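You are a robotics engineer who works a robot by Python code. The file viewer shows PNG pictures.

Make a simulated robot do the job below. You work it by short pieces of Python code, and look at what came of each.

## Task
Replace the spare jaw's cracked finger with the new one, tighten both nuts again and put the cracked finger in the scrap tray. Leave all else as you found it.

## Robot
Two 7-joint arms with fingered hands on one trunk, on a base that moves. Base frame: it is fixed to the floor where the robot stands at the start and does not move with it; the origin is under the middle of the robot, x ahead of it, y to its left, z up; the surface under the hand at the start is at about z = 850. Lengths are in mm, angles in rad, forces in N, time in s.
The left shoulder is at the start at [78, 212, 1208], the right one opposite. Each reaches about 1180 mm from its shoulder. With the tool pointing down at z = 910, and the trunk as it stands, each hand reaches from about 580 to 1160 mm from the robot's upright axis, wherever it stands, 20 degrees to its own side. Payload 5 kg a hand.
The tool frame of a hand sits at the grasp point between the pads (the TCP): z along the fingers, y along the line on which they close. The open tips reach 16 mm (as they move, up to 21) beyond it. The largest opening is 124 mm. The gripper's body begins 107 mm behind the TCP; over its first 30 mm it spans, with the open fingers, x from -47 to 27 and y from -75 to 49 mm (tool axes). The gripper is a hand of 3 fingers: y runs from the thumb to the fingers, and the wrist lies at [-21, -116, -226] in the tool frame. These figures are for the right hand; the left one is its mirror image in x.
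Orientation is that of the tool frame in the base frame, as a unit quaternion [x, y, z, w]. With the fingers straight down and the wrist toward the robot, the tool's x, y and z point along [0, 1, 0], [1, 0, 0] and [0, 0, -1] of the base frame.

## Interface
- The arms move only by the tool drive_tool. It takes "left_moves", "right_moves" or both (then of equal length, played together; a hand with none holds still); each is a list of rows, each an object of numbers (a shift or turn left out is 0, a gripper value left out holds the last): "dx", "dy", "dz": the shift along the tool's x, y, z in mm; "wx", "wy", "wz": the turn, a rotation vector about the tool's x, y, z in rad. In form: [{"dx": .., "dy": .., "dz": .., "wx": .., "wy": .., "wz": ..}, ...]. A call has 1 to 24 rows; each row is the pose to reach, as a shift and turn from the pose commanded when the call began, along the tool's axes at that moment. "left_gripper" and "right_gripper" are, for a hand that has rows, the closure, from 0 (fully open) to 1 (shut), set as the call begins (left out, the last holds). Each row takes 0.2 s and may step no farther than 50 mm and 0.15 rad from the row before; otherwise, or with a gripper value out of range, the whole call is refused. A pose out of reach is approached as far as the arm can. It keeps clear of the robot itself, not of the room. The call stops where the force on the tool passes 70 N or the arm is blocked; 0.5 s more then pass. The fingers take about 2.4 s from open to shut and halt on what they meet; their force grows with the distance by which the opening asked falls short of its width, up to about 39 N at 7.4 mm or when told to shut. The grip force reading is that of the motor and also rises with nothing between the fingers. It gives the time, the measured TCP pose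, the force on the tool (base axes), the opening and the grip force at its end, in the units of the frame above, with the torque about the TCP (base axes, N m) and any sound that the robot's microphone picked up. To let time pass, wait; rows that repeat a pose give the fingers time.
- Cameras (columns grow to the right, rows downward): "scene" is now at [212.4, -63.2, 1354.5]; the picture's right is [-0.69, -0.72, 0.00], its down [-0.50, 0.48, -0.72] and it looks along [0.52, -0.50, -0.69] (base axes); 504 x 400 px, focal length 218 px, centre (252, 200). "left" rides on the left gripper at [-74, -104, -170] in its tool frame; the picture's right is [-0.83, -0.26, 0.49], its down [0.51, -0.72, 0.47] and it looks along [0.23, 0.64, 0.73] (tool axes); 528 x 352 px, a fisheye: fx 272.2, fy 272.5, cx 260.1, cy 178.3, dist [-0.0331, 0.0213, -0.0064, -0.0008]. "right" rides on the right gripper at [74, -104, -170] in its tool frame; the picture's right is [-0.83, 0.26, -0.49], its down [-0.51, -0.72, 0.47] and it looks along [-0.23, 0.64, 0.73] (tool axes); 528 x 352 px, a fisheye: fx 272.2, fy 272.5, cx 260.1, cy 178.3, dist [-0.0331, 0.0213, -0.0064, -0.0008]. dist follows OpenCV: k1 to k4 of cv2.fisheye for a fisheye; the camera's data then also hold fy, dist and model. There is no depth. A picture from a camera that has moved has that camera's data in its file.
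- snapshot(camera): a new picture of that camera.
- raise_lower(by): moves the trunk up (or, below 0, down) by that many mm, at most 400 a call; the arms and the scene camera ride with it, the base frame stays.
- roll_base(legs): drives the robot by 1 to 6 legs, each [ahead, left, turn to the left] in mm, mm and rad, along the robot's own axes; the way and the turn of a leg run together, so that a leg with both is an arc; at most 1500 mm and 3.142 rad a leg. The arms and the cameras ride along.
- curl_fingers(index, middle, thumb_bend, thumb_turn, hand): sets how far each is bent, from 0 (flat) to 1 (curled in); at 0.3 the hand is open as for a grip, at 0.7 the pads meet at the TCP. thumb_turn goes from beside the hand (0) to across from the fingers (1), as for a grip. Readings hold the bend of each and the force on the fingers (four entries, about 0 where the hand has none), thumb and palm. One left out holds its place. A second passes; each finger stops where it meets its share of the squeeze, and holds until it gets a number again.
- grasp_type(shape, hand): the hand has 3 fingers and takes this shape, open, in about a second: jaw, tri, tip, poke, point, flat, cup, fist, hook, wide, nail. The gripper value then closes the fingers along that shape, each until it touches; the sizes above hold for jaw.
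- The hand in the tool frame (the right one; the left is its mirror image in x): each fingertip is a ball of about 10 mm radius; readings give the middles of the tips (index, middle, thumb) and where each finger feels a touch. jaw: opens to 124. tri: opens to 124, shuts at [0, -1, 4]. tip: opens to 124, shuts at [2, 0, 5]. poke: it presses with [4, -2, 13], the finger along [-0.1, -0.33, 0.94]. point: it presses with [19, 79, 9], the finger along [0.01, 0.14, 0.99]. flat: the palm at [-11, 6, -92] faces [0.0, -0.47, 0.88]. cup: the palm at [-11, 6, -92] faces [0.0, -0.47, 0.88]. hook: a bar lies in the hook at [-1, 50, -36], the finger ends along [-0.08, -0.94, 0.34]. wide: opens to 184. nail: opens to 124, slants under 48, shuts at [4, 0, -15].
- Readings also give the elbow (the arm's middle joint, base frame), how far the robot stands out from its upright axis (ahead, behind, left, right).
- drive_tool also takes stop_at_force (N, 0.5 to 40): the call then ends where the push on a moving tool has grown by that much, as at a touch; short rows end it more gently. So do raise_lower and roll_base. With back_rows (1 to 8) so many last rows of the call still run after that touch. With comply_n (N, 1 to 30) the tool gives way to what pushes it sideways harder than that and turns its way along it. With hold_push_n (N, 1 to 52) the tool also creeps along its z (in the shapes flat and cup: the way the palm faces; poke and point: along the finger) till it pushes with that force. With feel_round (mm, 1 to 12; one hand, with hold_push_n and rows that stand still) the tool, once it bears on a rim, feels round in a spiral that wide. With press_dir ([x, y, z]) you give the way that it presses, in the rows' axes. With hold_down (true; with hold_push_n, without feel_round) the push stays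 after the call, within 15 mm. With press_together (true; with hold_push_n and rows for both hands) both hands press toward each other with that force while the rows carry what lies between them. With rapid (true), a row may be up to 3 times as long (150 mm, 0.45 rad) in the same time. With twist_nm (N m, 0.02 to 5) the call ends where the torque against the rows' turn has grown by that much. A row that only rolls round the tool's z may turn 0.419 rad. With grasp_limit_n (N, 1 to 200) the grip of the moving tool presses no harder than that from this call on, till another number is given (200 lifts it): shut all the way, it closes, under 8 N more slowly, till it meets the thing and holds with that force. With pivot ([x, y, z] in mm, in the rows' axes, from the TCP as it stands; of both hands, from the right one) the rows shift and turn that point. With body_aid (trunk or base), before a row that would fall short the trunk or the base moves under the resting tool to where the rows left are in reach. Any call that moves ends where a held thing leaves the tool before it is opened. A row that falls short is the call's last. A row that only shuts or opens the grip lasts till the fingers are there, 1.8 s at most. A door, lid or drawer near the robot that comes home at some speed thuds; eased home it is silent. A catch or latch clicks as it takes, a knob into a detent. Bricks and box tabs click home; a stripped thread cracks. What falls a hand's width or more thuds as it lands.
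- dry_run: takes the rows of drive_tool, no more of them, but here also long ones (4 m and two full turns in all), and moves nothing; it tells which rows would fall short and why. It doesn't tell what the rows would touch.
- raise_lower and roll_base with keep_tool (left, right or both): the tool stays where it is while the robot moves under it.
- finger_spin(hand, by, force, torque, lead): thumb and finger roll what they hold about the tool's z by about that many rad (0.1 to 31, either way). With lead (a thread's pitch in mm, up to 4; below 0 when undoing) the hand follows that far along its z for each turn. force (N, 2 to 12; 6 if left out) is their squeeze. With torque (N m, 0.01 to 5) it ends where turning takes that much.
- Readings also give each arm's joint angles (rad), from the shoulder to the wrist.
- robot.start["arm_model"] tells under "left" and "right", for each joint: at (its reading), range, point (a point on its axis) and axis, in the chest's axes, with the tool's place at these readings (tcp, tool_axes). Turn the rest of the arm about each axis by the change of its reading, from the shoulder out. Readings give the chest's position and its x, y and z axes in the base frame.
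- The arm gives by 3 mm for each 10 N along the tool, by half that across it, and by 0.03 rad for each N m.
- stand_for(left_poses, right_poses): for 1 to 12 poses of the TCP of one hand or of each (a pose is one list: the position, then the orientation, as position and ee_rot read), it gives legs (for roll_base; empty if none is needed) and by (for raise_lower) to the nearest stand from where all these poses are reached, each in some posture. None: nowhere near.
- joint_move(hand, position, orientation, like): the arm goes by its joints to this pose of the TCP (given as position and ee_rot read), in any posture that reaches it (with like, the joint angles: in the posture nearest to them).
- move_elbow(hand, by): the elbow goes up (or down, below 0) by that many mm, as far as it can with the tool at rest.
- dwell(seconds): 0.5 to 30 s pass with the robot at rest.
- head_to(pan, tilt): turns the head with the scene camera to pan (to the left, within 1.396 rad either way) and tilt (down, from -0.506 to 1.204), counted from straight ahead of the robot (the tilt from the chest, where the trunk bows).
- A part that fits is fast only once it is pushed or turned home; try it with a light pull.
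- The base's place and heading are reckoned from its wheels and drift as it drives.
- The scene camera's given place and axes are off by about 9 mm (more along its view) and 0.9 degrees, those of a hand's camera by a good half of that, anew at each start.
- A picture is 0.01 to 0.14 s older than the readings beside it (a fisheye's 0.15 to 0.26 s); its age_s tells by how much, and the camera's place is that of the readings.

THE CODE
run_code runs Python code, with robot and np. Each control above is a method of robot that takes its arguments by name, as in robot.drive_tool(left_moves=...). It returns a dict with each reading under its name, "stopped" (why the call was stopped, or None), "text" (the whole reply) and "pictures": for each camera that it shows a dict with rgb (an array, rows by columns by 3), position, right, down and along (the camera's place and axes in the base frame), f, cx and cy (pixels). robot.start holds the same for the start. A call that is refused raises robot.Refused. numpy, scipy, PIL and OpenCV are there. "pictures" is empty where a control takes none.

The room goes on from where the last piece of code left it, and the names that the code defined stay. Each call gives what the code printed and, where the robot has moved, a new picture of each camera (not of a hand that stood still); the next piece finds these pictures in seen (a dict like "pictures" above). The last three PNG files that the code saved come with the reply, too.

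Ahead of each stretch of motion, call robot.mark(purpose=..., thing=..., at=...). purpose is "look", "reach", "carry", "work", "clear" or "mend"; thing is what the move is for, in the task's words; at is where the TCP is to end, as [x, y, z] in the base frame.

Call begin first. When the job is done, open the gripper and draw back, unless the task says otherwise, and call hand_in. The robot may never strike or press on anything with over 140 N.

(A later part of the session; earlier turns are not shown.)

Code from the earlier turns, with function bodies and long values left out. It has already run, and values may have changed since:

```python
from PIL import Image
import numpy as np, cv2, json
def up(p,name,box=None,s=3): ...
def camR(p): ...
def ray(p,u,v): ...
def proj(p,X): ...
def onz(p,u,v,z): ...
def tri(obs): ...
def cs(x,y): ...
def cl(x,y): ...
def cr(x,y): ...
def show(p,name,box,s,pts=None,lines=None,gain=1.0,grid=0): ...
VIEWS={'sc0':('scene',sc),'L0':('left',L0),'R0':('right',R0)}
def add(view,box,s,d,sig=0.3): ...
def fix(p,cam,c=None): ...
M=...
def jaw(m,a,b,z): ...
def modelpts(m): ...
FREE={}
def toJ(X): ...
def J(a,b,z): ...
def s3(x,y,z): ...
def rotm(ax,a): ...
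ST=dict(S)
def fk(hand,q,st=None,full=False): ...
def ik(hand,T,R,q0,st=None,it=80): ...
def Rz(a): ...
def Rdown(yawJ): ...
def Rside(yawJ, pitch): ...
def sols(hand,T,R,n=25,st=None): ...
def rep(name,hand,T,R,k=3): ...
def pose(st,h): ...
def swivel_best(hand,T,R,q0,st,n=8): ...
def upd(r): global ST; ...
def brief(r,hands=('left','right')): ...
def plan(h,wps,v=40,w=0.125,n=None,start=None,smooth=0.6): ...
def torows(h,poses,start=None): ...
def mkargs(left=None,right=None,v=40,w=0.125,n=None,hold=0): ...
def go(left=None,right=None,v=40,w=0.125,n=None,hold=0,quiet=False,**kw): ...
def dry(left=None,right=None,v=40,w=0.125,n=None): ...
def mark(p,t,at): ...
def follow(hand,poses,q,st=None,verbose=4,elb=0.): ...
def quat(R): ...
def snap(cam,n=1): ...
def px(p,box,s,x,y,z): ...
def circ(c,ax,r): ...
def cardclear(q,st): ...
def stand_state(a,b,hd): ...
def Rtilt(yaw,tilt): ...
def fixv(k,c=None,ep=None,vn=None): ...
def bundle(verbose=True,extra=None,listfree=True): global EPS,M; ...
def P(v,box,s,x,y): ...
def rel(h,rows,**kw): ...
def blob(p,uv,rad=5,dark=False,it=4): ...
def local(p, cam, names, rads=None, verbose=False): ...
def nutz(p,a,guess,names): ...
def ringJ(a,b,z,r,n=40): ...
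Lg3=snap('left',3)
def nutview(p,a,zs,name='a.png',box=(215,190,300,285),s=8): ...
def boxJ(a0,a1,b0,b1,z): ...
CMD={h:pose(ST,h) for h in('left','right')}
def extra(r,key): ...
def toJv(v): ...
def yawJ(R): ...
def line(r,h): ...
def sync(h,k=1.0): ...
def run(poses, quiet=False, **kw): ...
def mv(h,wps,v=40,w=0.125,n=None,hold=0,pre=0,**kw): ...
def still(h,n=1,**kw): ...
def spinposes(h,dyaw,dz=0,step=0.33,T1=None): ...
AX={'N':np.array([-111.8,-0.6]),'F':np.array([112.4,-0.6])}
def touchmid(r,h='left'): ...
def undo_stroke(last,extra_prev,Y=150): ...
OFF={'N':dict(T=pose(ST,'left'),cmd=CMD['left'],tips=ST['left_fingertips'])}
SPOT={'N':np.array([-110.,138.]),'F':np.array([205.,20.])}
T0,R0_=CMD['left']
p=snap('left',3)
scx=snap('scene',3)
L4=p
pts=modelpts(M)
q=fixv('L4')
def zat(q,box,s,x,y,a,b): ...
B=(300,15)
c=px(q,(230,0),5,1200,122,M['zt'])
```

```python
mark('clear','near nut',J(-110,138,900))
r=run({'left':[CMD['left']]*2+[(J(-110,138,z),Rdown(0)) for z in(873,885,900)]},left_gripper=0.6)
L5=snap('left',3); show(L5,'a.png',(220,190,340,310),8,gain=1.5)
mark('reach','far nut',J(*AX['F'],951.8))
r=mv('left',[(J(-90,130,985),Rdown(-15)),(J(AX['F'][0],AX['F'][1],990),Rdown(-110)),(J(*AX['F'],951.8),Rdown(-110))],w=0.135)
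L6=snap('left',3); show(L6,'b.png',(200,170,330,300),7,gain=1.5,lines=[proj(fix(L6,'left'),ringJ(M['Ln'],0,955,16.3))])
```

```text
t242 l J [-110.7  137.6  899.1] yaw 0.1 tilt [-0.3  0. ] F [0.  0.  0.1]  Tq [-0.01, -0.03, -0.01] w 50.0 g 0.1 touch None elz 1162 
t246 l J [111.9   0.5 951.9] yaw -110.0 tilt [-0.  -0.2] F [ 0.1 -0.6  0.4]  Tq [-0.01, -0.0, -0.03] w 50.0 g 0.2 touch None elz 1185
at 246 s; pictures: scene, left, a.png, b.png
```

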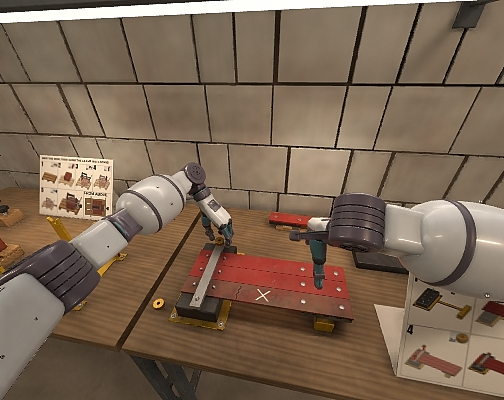

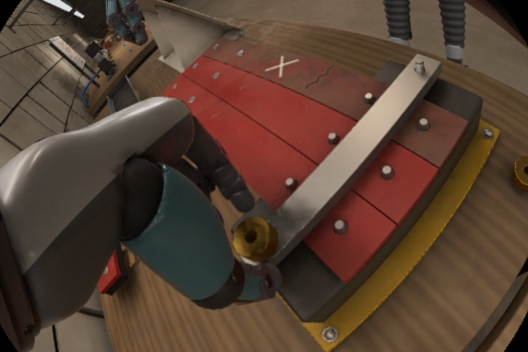

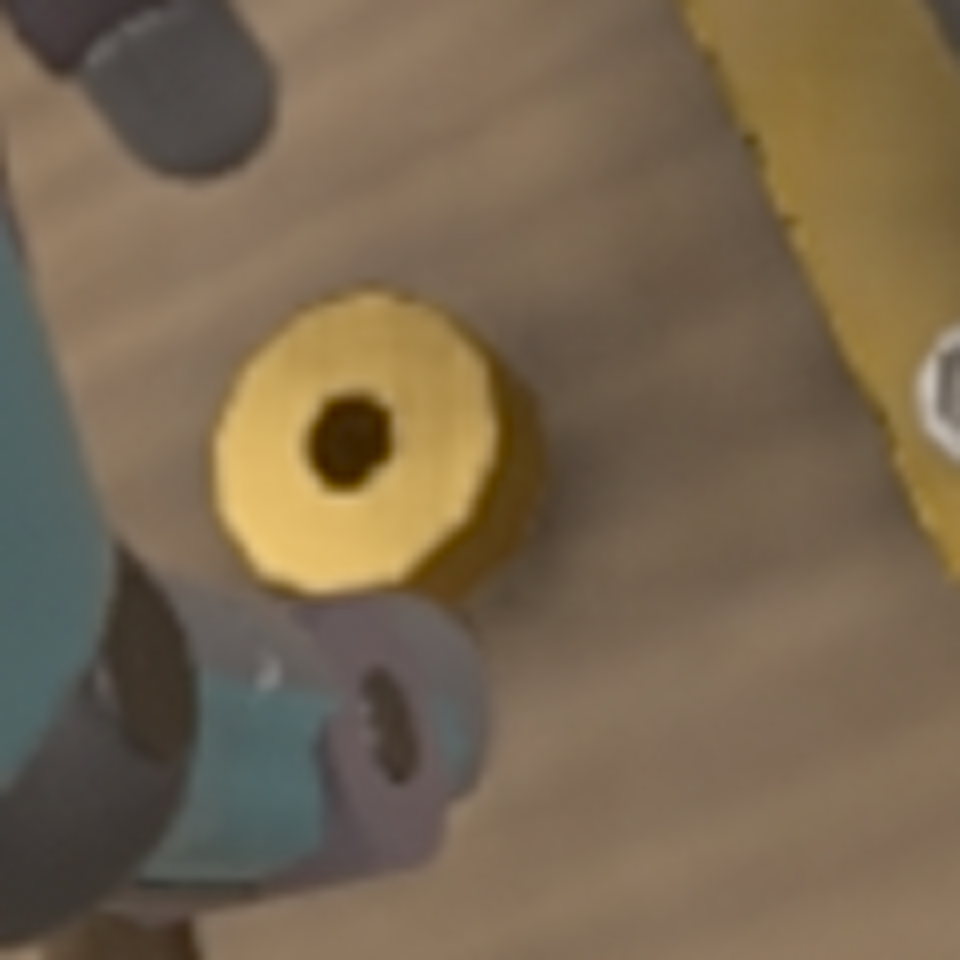

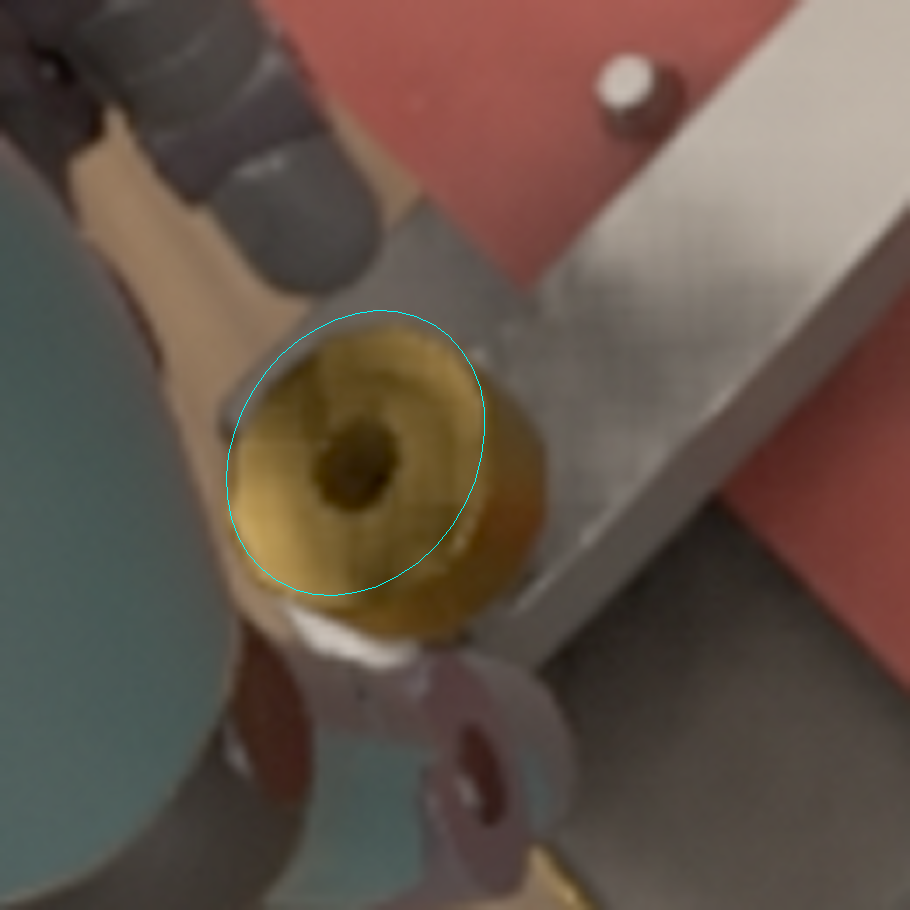

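```python
mark('work','far nut',J(*AX['F'],951.8))
r=still('left',left_gripper=1.0,grasp_limit_n=20); print(touchmid(r))
T0,R0_=CMD['left']; base=CMD['left']
r=run({'left':[(T0,R0_@Rz(-a)) for a in(0.03,0.07,0.11,0.15,0.2,0.26,0.33,0.4)]},twist_nm=0.1)
```

```text
t248 l J [111.1  -0.  950.8] yaw -109.9 tilt [-0.  -0.1] F [0.3 0.6 0.4] mF [0.0, -0.18, -0.05] Tq [0.0, 0.0, 0.05] w 27.0 g 19.6 touch [[-2.1, 14.0, 4.4], -, [-0.1, -16.8, 2.9]] elz 1185 
[110.6   1.7 947.1]
t250 l J [111.4   0.2 951.3] yaw -87.1 tilt [-0.3 -0.1] F [ 1.4 -2.1  0.1]  Tq [-0.03, -0.01, -0.05] w 26.6 g 20.2 touch [[-2.7, 14.4, 5.0], -, [0.2, -17.8, 2.6]] elz 1164
at 249 s; pictures: scene, left
```

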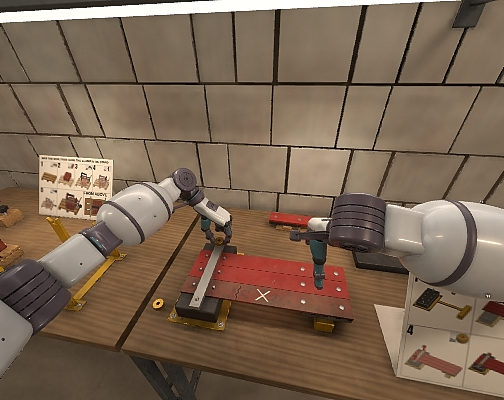

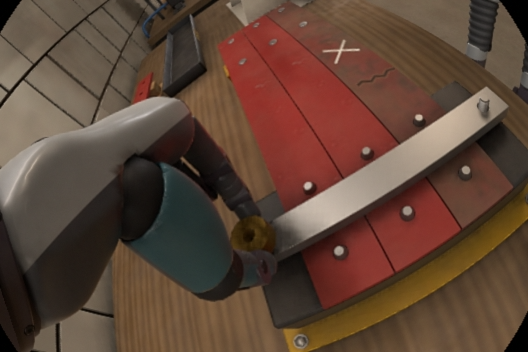

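```python
def stroke(last,extra_prev,pull,sgn=1,Y=150,grip=12,**kw):
    # sgn +1 undoes, -1 does up
    F=toJv(last.get('left_mean force',last['left_ft_force']))
    sh=Rz(M['yaw'])@np.r_[np.clip(0.07*F[:2],-.6,.6),0]
    p=spinposes('left',-Y*sgn,-extra_prev,step=0.38); p=[(T+sh*min(1,(i+1)/3),R) for i,(T,R) in enumerate(p)]
    r=run({'left':[CMD['left']]+p},left_gripper=0.63,quiet=True)
    assert not r['stopped'],r['stopped']
    r=still('left',left_gripper=1.0,grasp_limit_n=grip,quiet=True); m0=touchmid(r)
    p=spinposes('left',Y*sgn,sgn*1.5*Y/360); T1,R1_=p[-1]
    if pull: p[-1]=(T1+[0,0,pull*.4],R1_); p+=[(T1+[0,0,pull],R1_)]*4
    r=run({'left':p},**kw); print('    grip',m0,'end',touchmid(r),'cmd',toJ(CMD['left'][0]))
    return r
CMD['left']=(CMD['left'][0],CMD['left'][1])
r=run({'left':spinposes('left',127,0.6)},grasp_limit_n=12)
ep=0; nst=1
for i in range(14):
    pull=2.5 if nst>=8 else 0
    r=stroke(r,ep,pull); ep=pull; nst+=1
    if r['stopped'] or (pull and r['left_mean force'][2]>-1.5): break
print(nst)
```

```text
t252 l J [112.8  -0.4 951.7] yaw 40.1 tilt [ 0.1 -0.4] F [ 3.8  0.4 -2.6]  Tq [0.04, -0.05, -0.03] w 27.0 g 12.0 touch [[-2.2, 15.9, 5.2], -, [-0.4, -15.4, 2.7]] elz 1055 
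t259 l J [112.5  -0.3 952.5] yaw 40.1 tilt [ 0.1 -0.3] F [2.4 1.9 0.1]  Tq [0.03, -0.05, -0.03] w 27.4 g 11.7 touch [[-3.6, 15.6, 4.8], -, [1.0, -16.4, 2.7]] elz 1098 
    grip [112.   -1.4 948.3] end [113.   -1.5 948.8] cmd [112.7  -0.6 953. ]
t267 l J [112.2  -0.7 953.9] yaw 40.1 tilt [ 0.2 -0.3] F [ 1.9 -2.8  0.2]  Tq [-0.03, 0.02, -0.07] w 29.0 g 8.4 touch [[1.4, 17.3, 4.9], -, [0.3, -15.9, 3.8]] elz 1085 
    grip [111.9   0.  948.3] end [112.2   0.4 949.5] cmd [112.8  -0.4 953.6]
t274 l J [111.5  -0.3 954.8] yaw 39.6 tilt [ 0.3 -0.2] F [ 1.6  1.3 -0.2]  Tq [0.0, 0.0, -0.03] w 26.3 g 11.4 touch [[-0.9, 16.1, 5.1], -, [-2.4, -16.0, 5.0]] elz 1088 
    grip [111.    1.2 947.8] end [112.6  -1.6 949.8] cmd [113.   -0.6 954.3]
t282 l J [112.7  -1.1 954. ] yaw 39.9 tilt [ 0.3 -0.3] F [-0.3  0.8  0.8]  Tq [0.03, -0.03, 0.0] w 25.8 g 12.1 touch [[-2.4, 15.6, 4.6], -, [1.4, -14.3, 3.8]] elz 1096 
    grip [110.7  -0.7 949.3] end [113.6  -1.1 949.8] cmd [113.1  -0.5 954.9]
t290 l J [112.9   1.  955.7] yaw 40.0 tilt [ 0.1 -0. ] F [5.7 0.5 1.7]  Tq [0.05, -0.05, 0.0] w 24.1 g 12.2 touch [[-2.1, 16.6, 6.4], -, [1.5, -17.2, 3.5]] elz 1088 
    grip [113.5   0.4 950.4] end [112.9   0.5 950.8] cmd [113.1  -0.5 955.5]
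t298 l J [111.5  -0.5 954.8] yaw 40.1 tilt [ 0.3 -0.3] F [1.3 1.9 0.3]  Tq [0.01, 0.0, -0.06] w 28.3 g 12.2 touch [[0.2, 15.3, 4.6], -, [-2.2, -15.8, 3.1]] elz 1088 
    grip [110.6   1.3 951.5] end [112.   -1.5 951. ] cmd [113.5  -0.4 956.1]
t306 l J [112.9   1.  957.3] yaw 40.0 tilt [ 0.1 -0. ] F [ 1.6 -0.7 -0.6]  Tq [-0.01, 0.01, -0.02] w 26.2 g 12.0 touch [[-1.7, 15.0, 4.8], -, [0.0, -16.3, 3.4]] elz 1095 
    grip [111.2  -0.4 951. ] end [113.   -0.1 953.2] cmd [113.5  -0.3 956.8]
t314 l J [113.    0.  956.8] yaw 39.8 tilt [-0.3 -0.2] F [ 3.5  0.6 -5.9] mF [2.58, 1.05, -4.39] Tq [0.02, -0.09, -0.06] w 26.3 g 12.1 touch [[-1.4, 14.2, 5.4], -, [2.4, -17.2, 2.8]] elz 1099 
    grip [112.4   0.7 953. ] end [111.5  -0.6 952.7] cmd [113.7  -0.4 959.9]
t323 l J [113.2  -0.7 959.2] yaw 39.9 tilt [-0.3 -0.2] F [ 2.2  0.1 -4.9] mF [1.22, 0.6, -4.24] Tq [0.02, -0.02, -0.05] w 29.3 g 12.0 touch [[-0.9, 16.1, 5.1], -, [2.1, -17.3, 2.1]] elz 1090 
    grip [113.1  -0.1 952.2] end [112.3  -0.6 955.6] cmd [113.8  -0.3 960.5]
t332 l J [111.8   0.4 958.2] yaw 39.9 tilt [-0.1  0.1] F [-1.3 -0.3 -5.1] mF [-1.04, 0.06, -3.89] Tq [0.01, -0.02, -0.05] w 27.0 g 12.2 touch [[-0.1, 16.0, 4.8], -, [-2.5, -16.3, 2.8]] elz 1096 
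    grip [110.5   1.4 953.2] end [112.5  -0.6 954.4] cmd [113.9  -0.3 961.1]
t341 l J [113.    0.4 958.7] yaw 40.2 tilt [0.1 0.2] F [-2.4  1.1 -1.5] mF [-0.65, 2.13, -1.69] Tq [-0.02, -0.02, -0.04] w 22.3 g 11.9 touch [[-0.4, 13.8, 5.6], -, [1.3, -17.5, 3.8]] elz 1092 
    grip [112.7   1.6 954.4] end [111.3  -0.5 954. ] cmd [113.9  -0.2 961.8]
t349 l J [111.8  -0.4 962.7] yaw 39.6 tilt [-0.1  0. ] F [-1.1 -0.3 -0.7] mF [0.33, 0.52, -0.69] Tq [-0.03, 0.01, 0.0] w 27.6 g 12.2 touch [[-2.8, 15.9, 4.5], -, [-0.6, -16.8, 2.9]] elz 1100 
    grip [112.7  -1.1 954.2] end [112.5  -2.  959. ] cmd [113.8  -0.1 962.4]
13
at 349 s; pictures: scene, left
```

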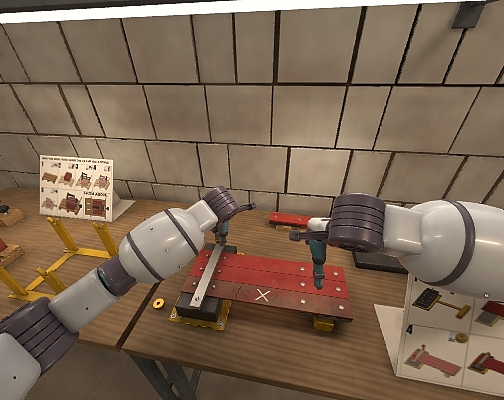

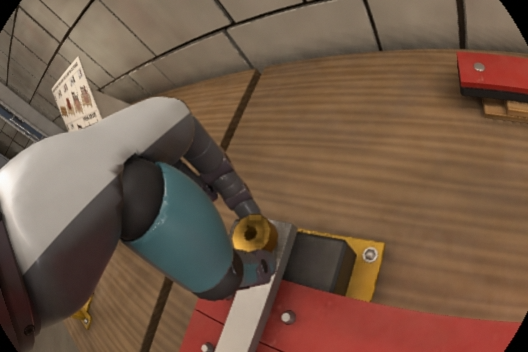

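```python
LnF_off=snap('left',3); OFF['F']=dict(T=pose(ST,'left'),cmd=CMD['left'],tips=ST['left_fingertips'])
def touchdown(h,dist,step=2.5,f=2.0,dirv=(0,0,-1),**kw):
    T0,R0_=CMD[h]; d=np.array(dirv,float); n=int(np.ceil(dist/step))
    r=run({h:[(T0+d*dist*(i+1)/n,R0_) for i in range(n)]},stop_at_force=f,**kw)
    if r['stopped']: CMD[h]=(T0+d*((pose(r,h)[0]-T0)@d),R0_)
    return r
SPOT['F']=np.array([215.,30.])
T0,R0_=CMD['left']
mark('carry','far nut',J(*SPOT['F'],870))
r=mv('left',[(T0+[0,0,5],None),(T0+[0,0,18],None)],n=3,stop_at_force=5)
assert not r['stopped']
r=mv('left',[(J(190,25,985),Rdown(10)),(J(*SPOT['F'],945),Rdown(0)),(J(*SPOT['F'],878),Rdown(0))],v=35)
r=touchdown('left',14)
L7=snap('left',3); show(L7,'a.png',(200,170,330,300),7,gain=1.5)
```

```text
t351 l J [113.1  -0.4 978.3] yaw 39.6 tilt [-0.1  0. ] F [ 0.1  0.5 -1.4]  Tq [0.01, -0.02, 0.02] w 27.4 g 11.7 touch [[-3.3, 15.8, 4.0], -, [0.1, -15.3, 4.5]] elz 1104 
t353 l J [213.5  31.9 877.2] yaw -0.1 tilt [0. 0.] F [ 0.3  0.1 -0.7]  Tq [0.0, 0.02, 0.01] w 27.2 g 12.4 touch [[-3.2, 16.1, 5.6], -, [-0.1, -16.0, 4.0]] elz 1118 
t354 l J [214.2  29.8 869.4] yaw 0.1 tilt [0.1 0.1] F [ 0.4 -0.4  0.5]  Tq [-0.02, 0.0, 0.0] w 27.2 g 11.9 touch [[-3.0, 16.2, 4.6], -, [0.3, -15.4, 4.1]] elz 1114 STOP stopped in row 6 (left hand): the force on the tool changed by as much as was asked; the commanded pose now lies on the row's line, as far along as the tool got
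   | stopped in row 6 (left hand): the force on the tool changed by as much as was asked; the commanded pose now lies on the row's line, as far along as the tool got
at 354 s; pictures: scene, left, a.png
```

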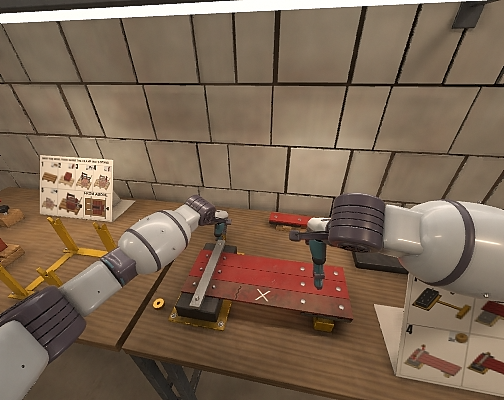

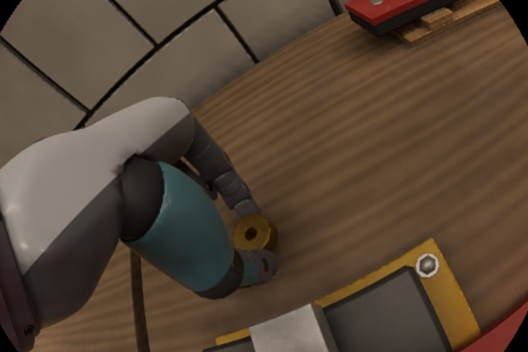

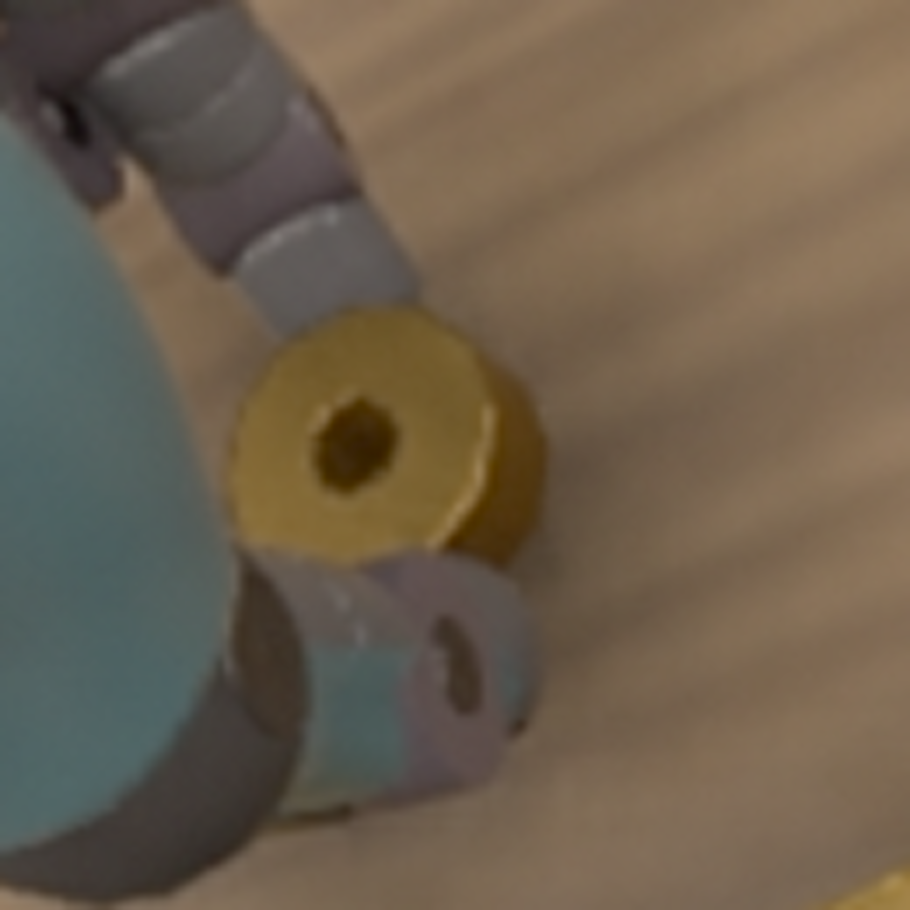

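```python
SET={'N':(J(-110,138,869.5),Rdown(0)),'F':CMD['left']}
T0,R0_=CMD['left']
mark('clear','far nut',T0+[0,0,60])
r=run({'left':[CMD['left']]*2+[(T0+[0,0,z],R0_) for z in(4,16,38,60)]},left_gripper=0.6)
L8=snap('left',3)
mark('reach','clamp bar',J(23,0,935))
r=mv('left',[(J(190,25,990),Rdown(-20)),(J(23,0,995),Rdown(-90))],w=0.135)
r=upd(robot.grasp_type(shape='jaw',hand='left'))
r=mv('left',[(J(23,0,955),Rdown(-90))],n=7,left_gripper=0.62); print(r['left_fingertips'])
L9=snap('left',3)
pts=modelpts(M); T,R=pose(ST,'left'); q=fix(L9,'left')
show(L9,'a.png',(170,100,420,352),5,pts=proj(q,list(pts.values())+[T+R@t for t in ST['left_fingertips']]),lines=[proj(q,boxJ(-135,135,-15,15,933))],gain=1.3)
show(L8,'b.png',(220,190,340,310),6,gain=1.5)
```

```text
t357 l J [213.7  30.3 929. ] yaw 0.1 tilt [0.1 0.1] F [ 0.6  0.3 -0.6]  Tq [0.02, 0.02, 0.03] w 50.1 g 0.0 touch None elz 1130 
t360 l J [ 22.7  -0.9 994.6] yaw -89.8 tilt [-0.3 -0.2] F [-0.  -0.5 -0.9]  Tq [-0.02, -0.02, 0.01] w 50.1 g 0.3 touch None elz 1164 
t363 l J [ 21.8  -0.7 954.2] yaw -89.7 tilt [-0.5 -0.1] F [-0.1  0.4  1.3]  Tq [0.02, 0.02, 0.04] w 48.4 g 0.1 touch None elz 1145 
[[-7.6, 33.1, 4.9], [16.4, 33.1, 5.3], [-0.2, -35.0, 3.1]]
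at 363 s; pictures: scene, left, a.png, b.png
```

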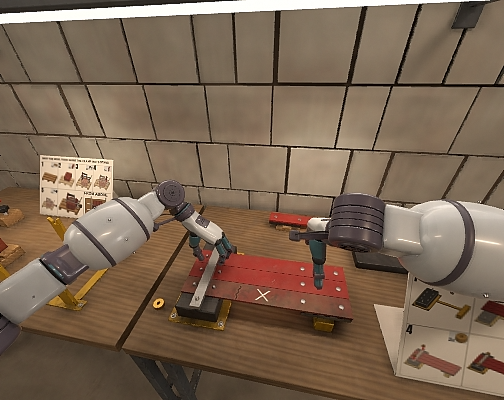

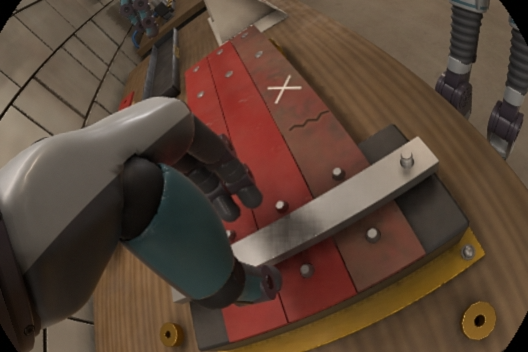

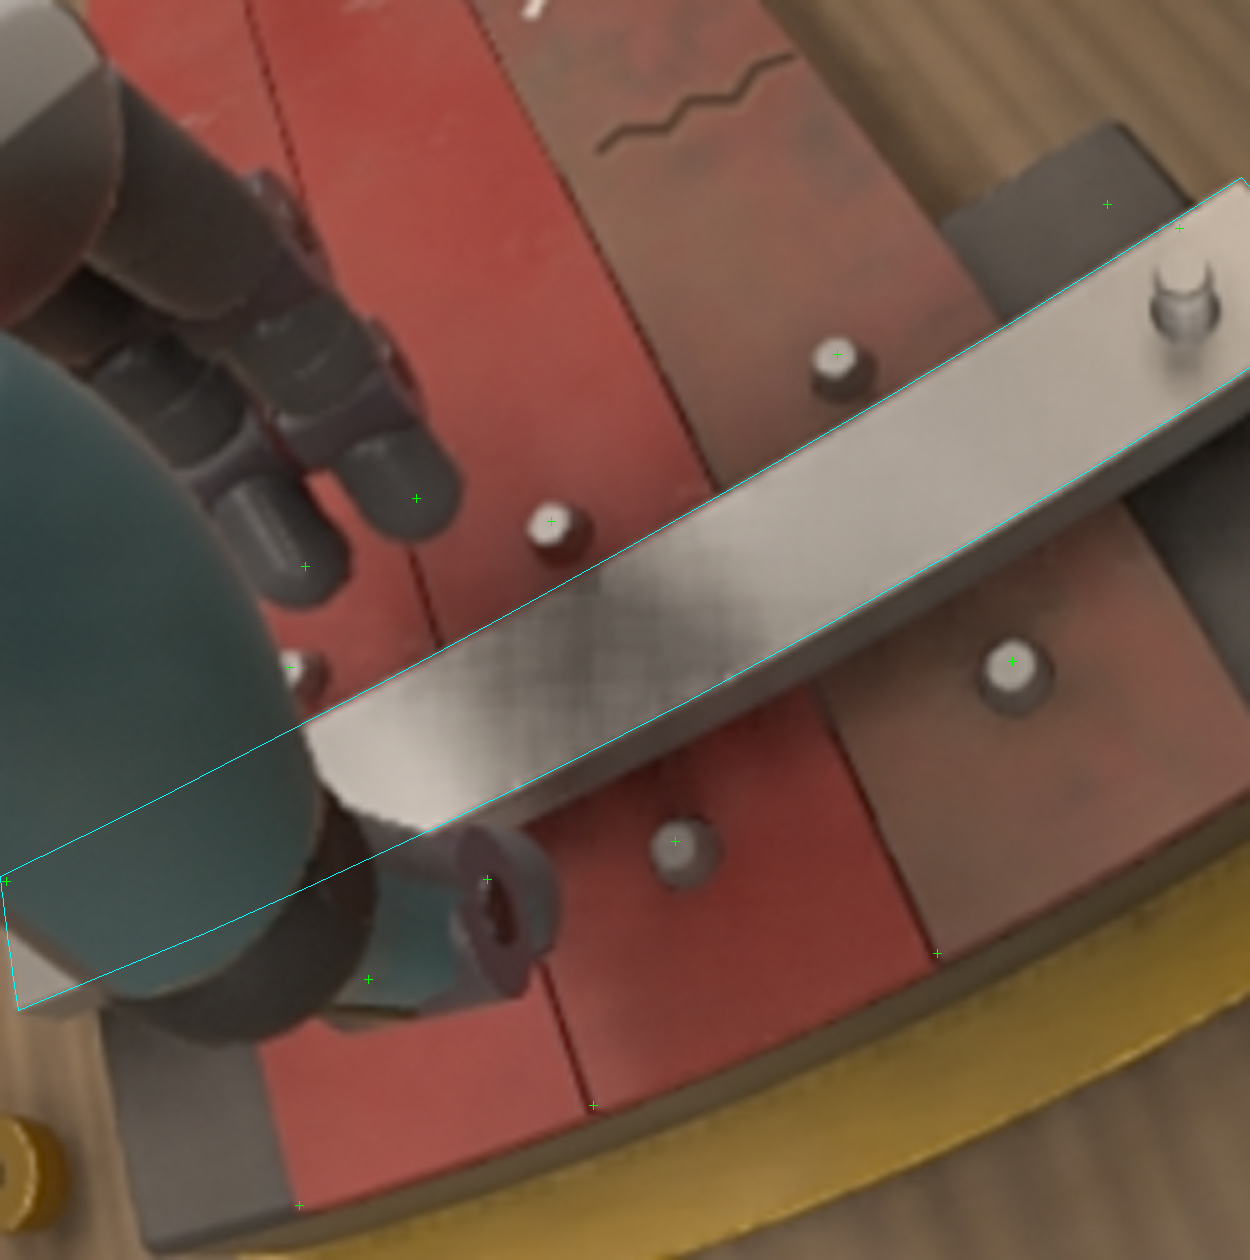

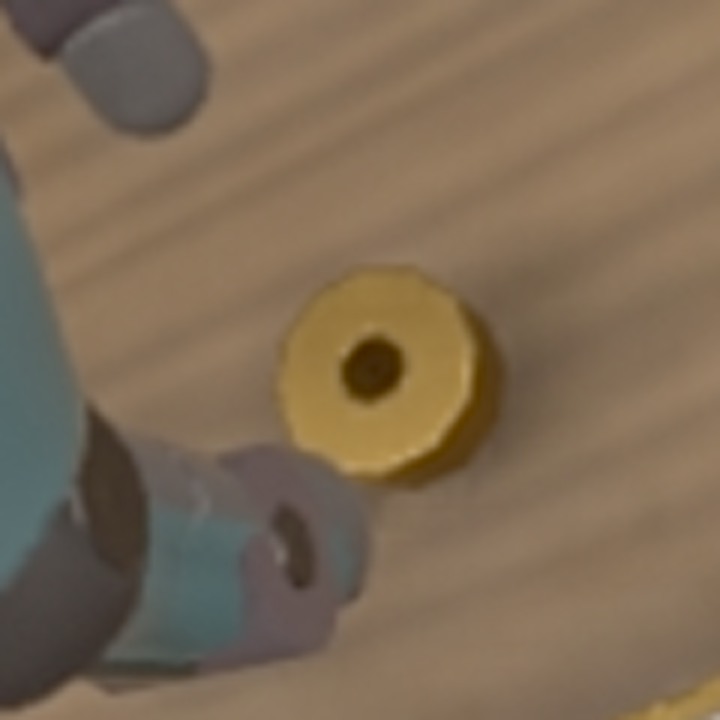

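```python
T0,R0_=CMD['left']
r=run({'left':[(T0-[0,0,z],R0_) for z in(5,10,14,17,19.5,22,24,26)]},stop_at_force=2.5)
zc=pose(r,'left')[0][2]
if r['stopped']: CMD['left']=(np.r_[T0[:2],zc],R0_)
print(r['left_finger forces'])
```

```text
t365 l J [ 22.5  -0.2 934.7] yaw -89.7 tilt [-0.5 -0.1] F [0.3 0.6 0.3]  Tq [0.02, -0.0, 0.07] w 47.2 g 0.1 touch [-, -, [-5.4, -38.7, 15.6]] elz 1138 STOP stopped in row 8 (left hand): the force on the tool changed by as much as was asked; the commanded pose now lies on the row's line, as far along as the tool got
   | stopped in row 8 (left hand): the force on the tool changed by as much as was asked; the commanded pose now lies on the row's line, as far along as the tool got
[0.1, 0.0, 0.0, 0.1, 0.5, 0.1]
at 365 s; pictures: scene, left
```

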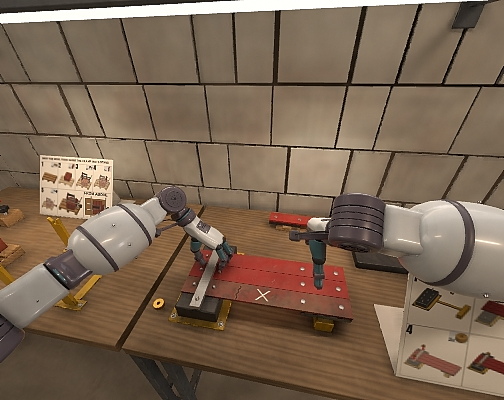

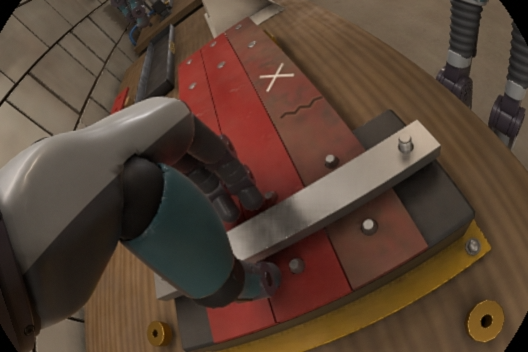

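```python
T0,R0_=CMD['left']
r=run({'left':[(T0+[0,0,0.3],R0_)]},left_gripper=1.0,grasp_limit_n=30); print(r['left_finger forces'],r['left_fingertips'])
BAR0=dict(cmd=CMD['left'],pic=snap('left',3),scene=snap('scene',3))
mark('carry','clamp bar',J(122,140,868))
T0,R0_=CMD['left']
r=run({'left':[(T0+[0,0,z],R0_) for z in(2,5,8,10,10,10,10)]},stop_at_force=18); print(r['left_finger forces'],r['left_fingertips'])
p=snap('left',3); R4=snap('right',3)
show(p,'a.png',(140,100,460,352),4,gain=1.3); show(R4,'b.png',(0,40,130,190),7,gain=1.3)
```

```text
t367 l J [ 22.5  -0.2 934.7] yaw -89.7 tilt [-0.5 -0.1] F [0.4 0.6 1.2]  Tq [-0.04, 0.06, 0.03] w 24.8 g 30.5 touch [[-9.2, 15.8, 6.1], [15.2, 15.1, 4.4], [-0.7, -16.1, 3.4]] elz 1138 
[17.4, 7.0, 0.0, 0.1, 24.7, 0.0] [[-9.3, 20.7, 5.2], [16.3, 22.6, 4.0], [-0.2, -22.9, 2.5]]
t368 l J [ 21.   -1.4 945.4] yaw -89.7 tilt [-0.2 -0.2] F [-1.8 -0.2 -9.1] mF [-1.51, -0.34, -8.28] Tq [-0.03, -0.13, 0.03] w 23.0 g 29.9 touch [[-8.3, 15.4, 6.1], [15.2, 14.6, 3.9], [0.7, -15.3, 2.8]] elz 1142 
[18.3, 10.2, 0.1, 0.0, 28.5, 0.0] [[-8.2, 21.5, 5.2], [14.2, 22.6, 4.1], [-0.1, -22.6, 2.8]]
at 368 s; pictures: scene, left, a.png, b.png
```

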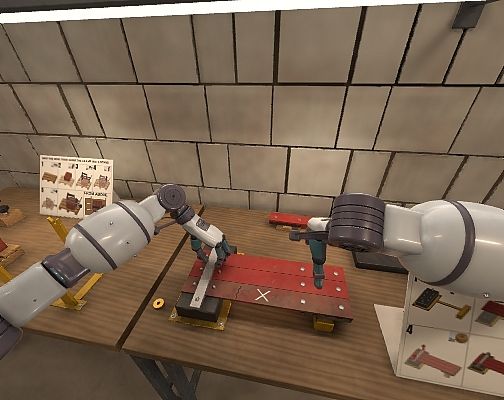

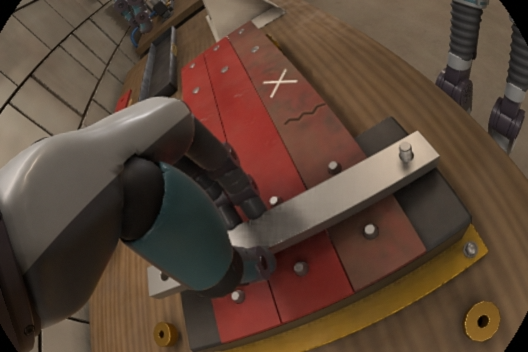

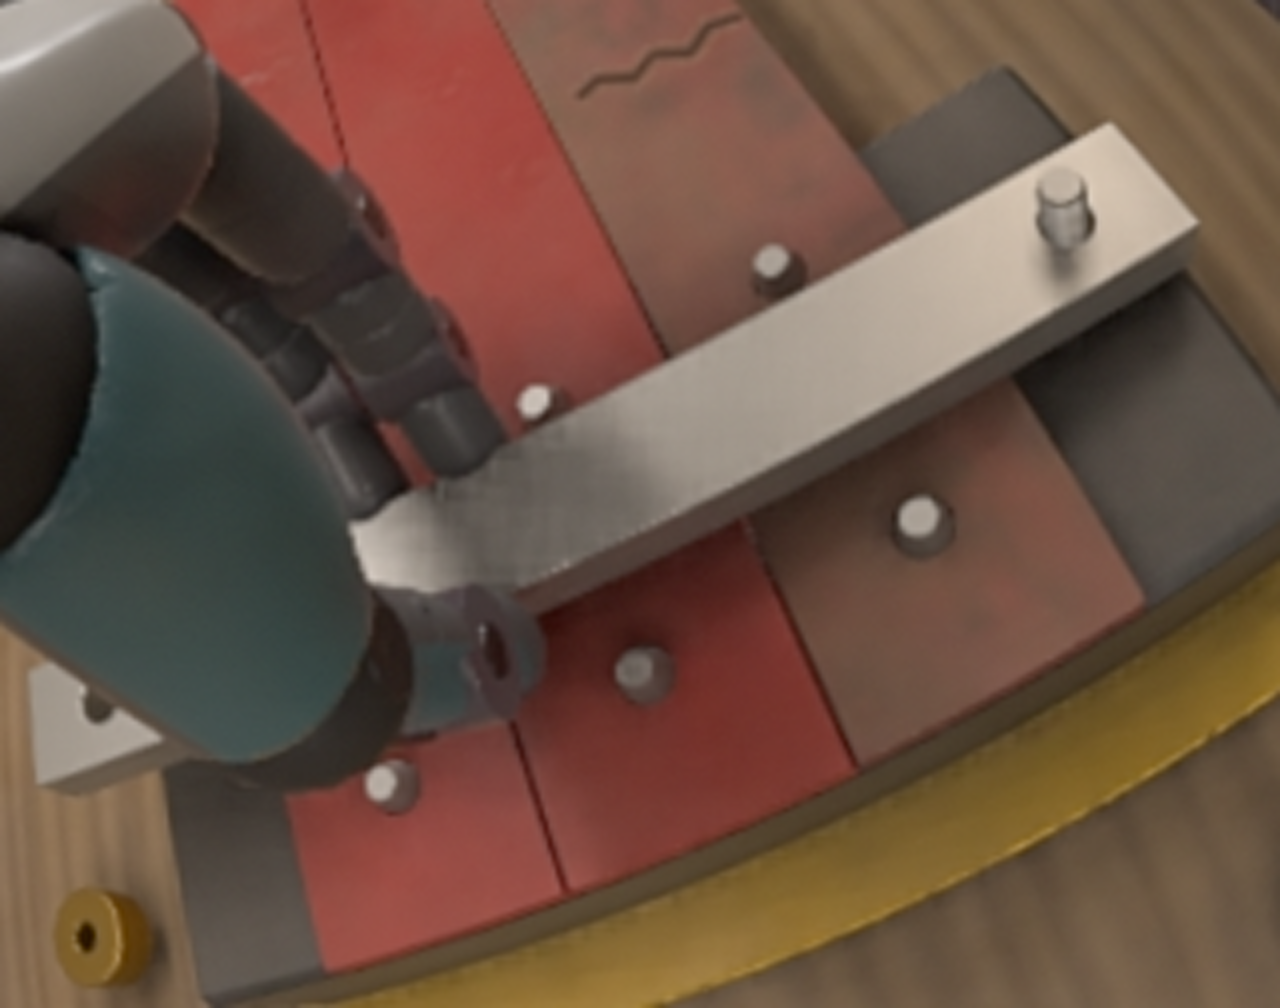

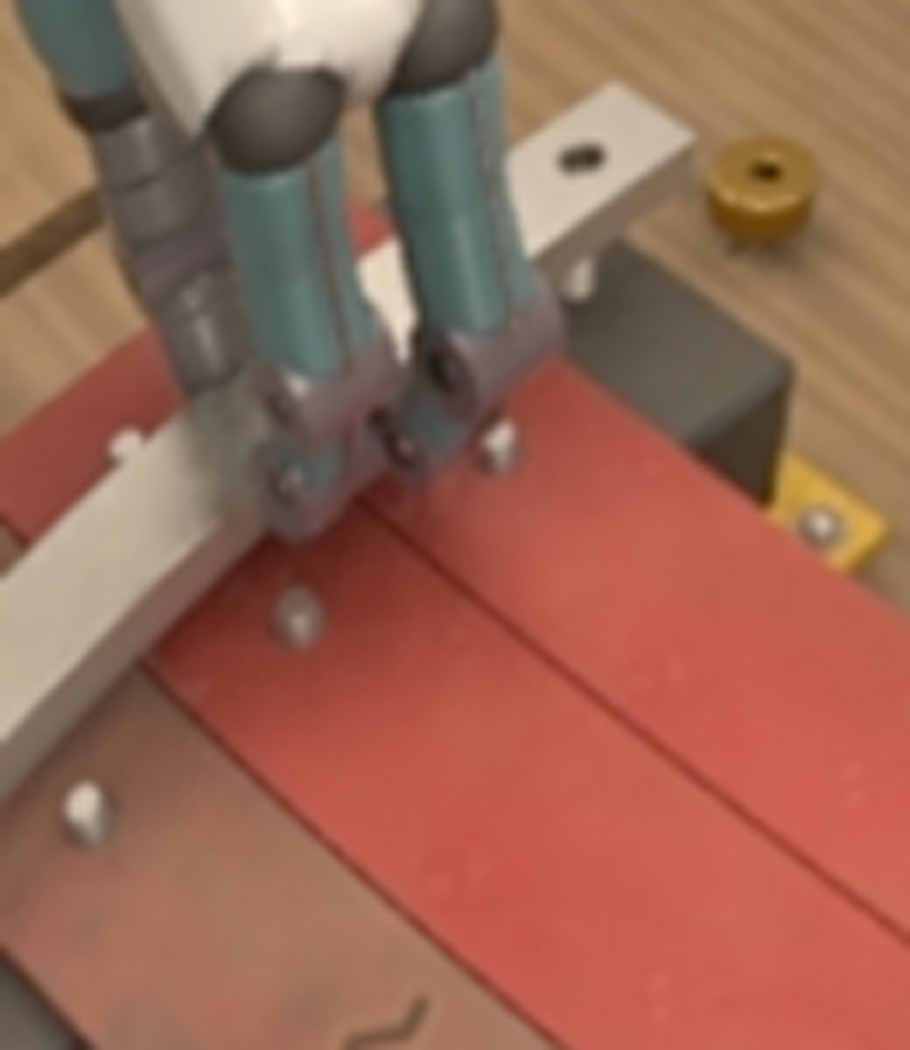

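```python
BAR1=dict(pic=p)
bax=Rz(M['yaw'])@np.array([0,1.,0]); aax=Rz(M['yaw'])@np.array([1.,0,0])
T0,R0_=CMD['left']
ps=[(T0+[0,0,z],rotm(bax,np.radians(t))@R0_) for z,t in((0,0),(0,0),(.5,1.5),(1,3.2),(2,5),(2,5),(2,5),(2,5))]
r=run({'left':ps},left_gripper=1.0,grasp_limit_n=200); print(r['left_finger forces'],r['left_fingertips'])
p=snap('left',3); R4=snap('right',3)
show(p,'a.png',(140,100,460,352),4,gain=1.3); show(R4,'b.png',(0,40,130,190),7,gain=1.3)
```

```text
t370 l J [ 21.8   0.4 945.8] yaw -90.1 tilt [-4.7  0.2] F [-0.5 -0.7 -7.5] mF [0.12, -1.04, -8.54] Tq [-0.03, -0.19, 0.16] w 21.0 g 39.4 touch [[-11.2, 15.3, 5.1], [15.9, 14.9, 3.8], [-1.2, -14.8, 4.4]] elz 1142 
[24.5, 12.4, 0.0, 0.0, 35.8, 0.0] [[-11.3, 21.1, 4.8], [16.3, 22.5, 3.7], [-0.7, -21.2, 3.6]]
at 370 s; pictures: scene, left, a.png, b.png
```

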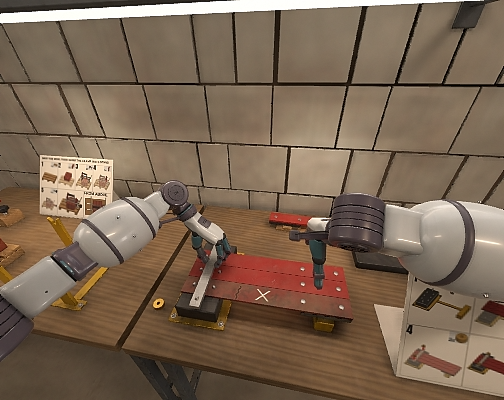

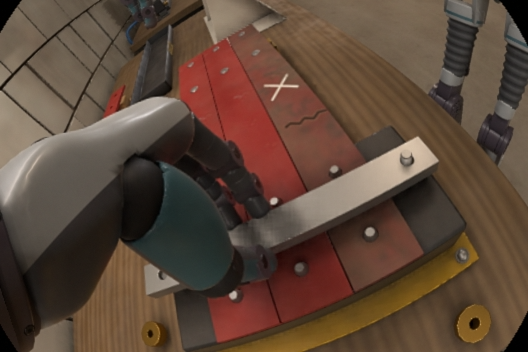

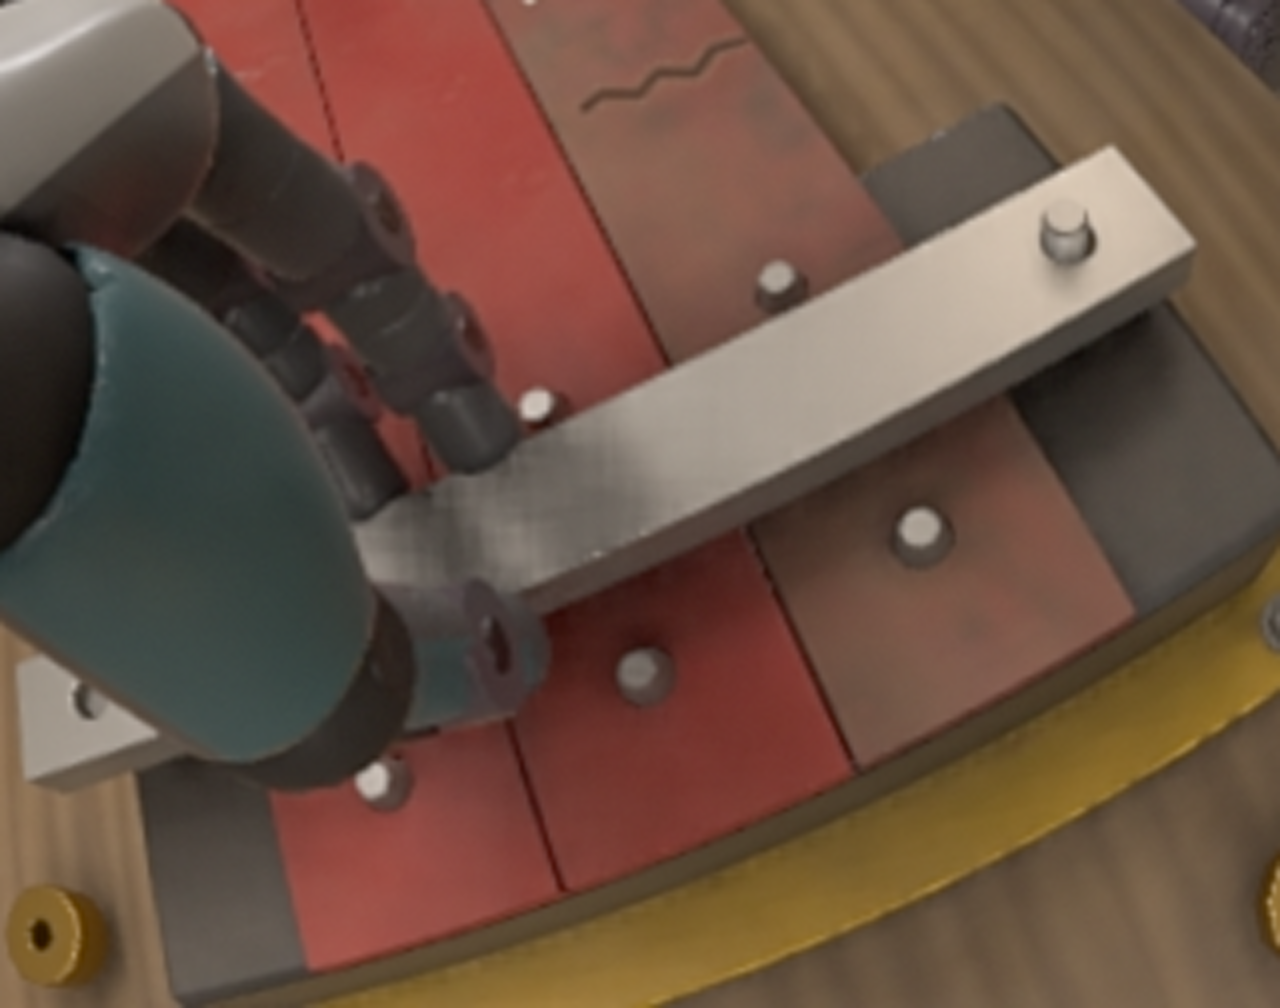

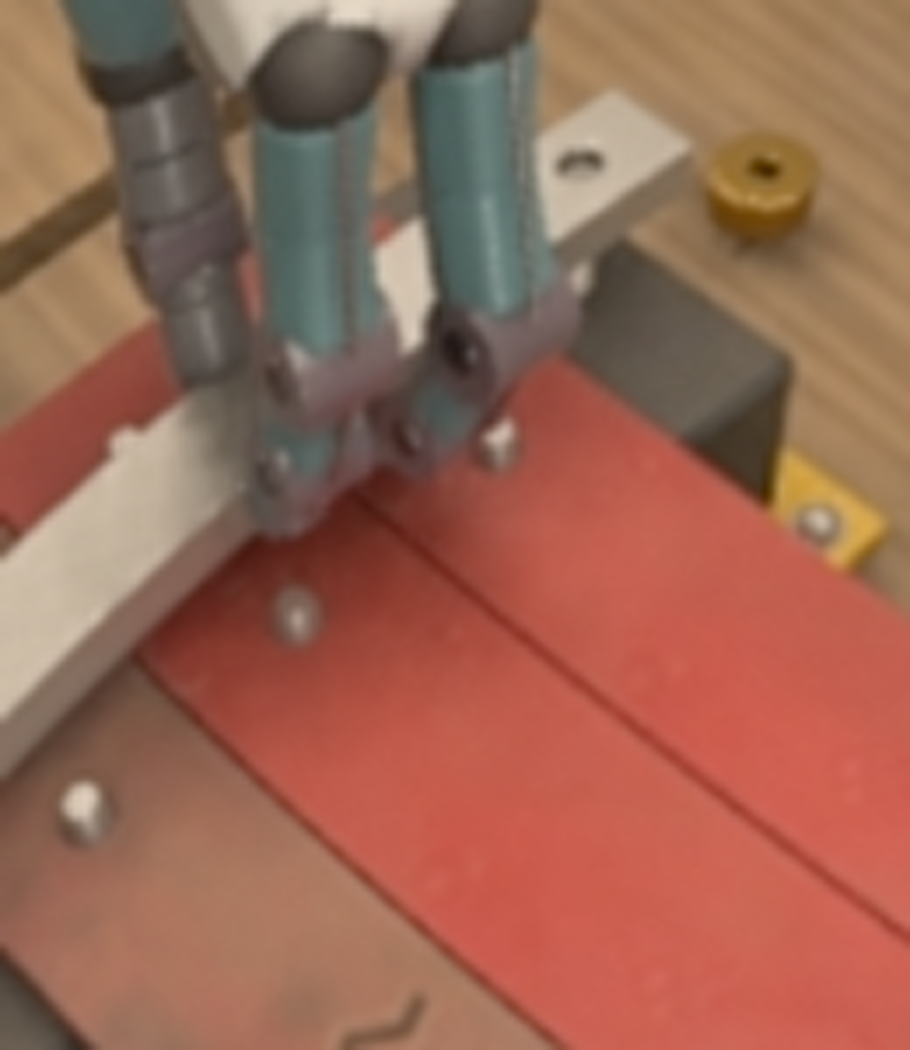

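```python
BAR2=dict(pic=p)
T0,R0_=CMD['left']; Rb=Rz(np.radians(1.0))@rotm(bax,np.radians(2.5))@R0_
r=run({'left':[(T0+[0,0,z],Rb) for z in(3,7,12,17,22,27,32,36)]},stop_at_force=10)
assert not r['stopped']
p1=snap('left',2)
r=mv('left',[(J(95,120,985),None),(J(122,140,950),None),(J(122,140,885),None)],v=30,hold=0)
p2=snap('left',3)
Image.fromarray(np.vstack([show(p1,None,(130,100,470,330),3,gain=1.3),show(p2,None,(130,100,470,330),3,gain=1.3)])).save('a.png')
```

```text
t372 l J [ 22.6   1.4 981.9] yaw -88.8 tilt [-7.4 -0.2] F [-0.4  0.3 -8.7]  Tq [0.02, -0.18, 0.02] w 20.8 g 39.2 touch [[-4.9, 14.1, 5.7], [16.2, 14.6, 3.3], [1.1, -14.9, 3.2]] elz 1160 
t374 l J [118.  141.4 912.1] yaw -88.8 tilt [-7.8 -0.7] F [-0.4 -0.1 -1.3]  Tq [0.0, -0.01, 0.03] w 3.0 g 0.1 touch None elz 1197 STOP stopped in row 10 (left hand): the held thing left the tool; the commanded pose is now the measured one
   | stopped in row 10 (left hand): the held thing left the tool; the commanded pose is now the measured one
at 374 s; pictures: scene, left, a.png
```

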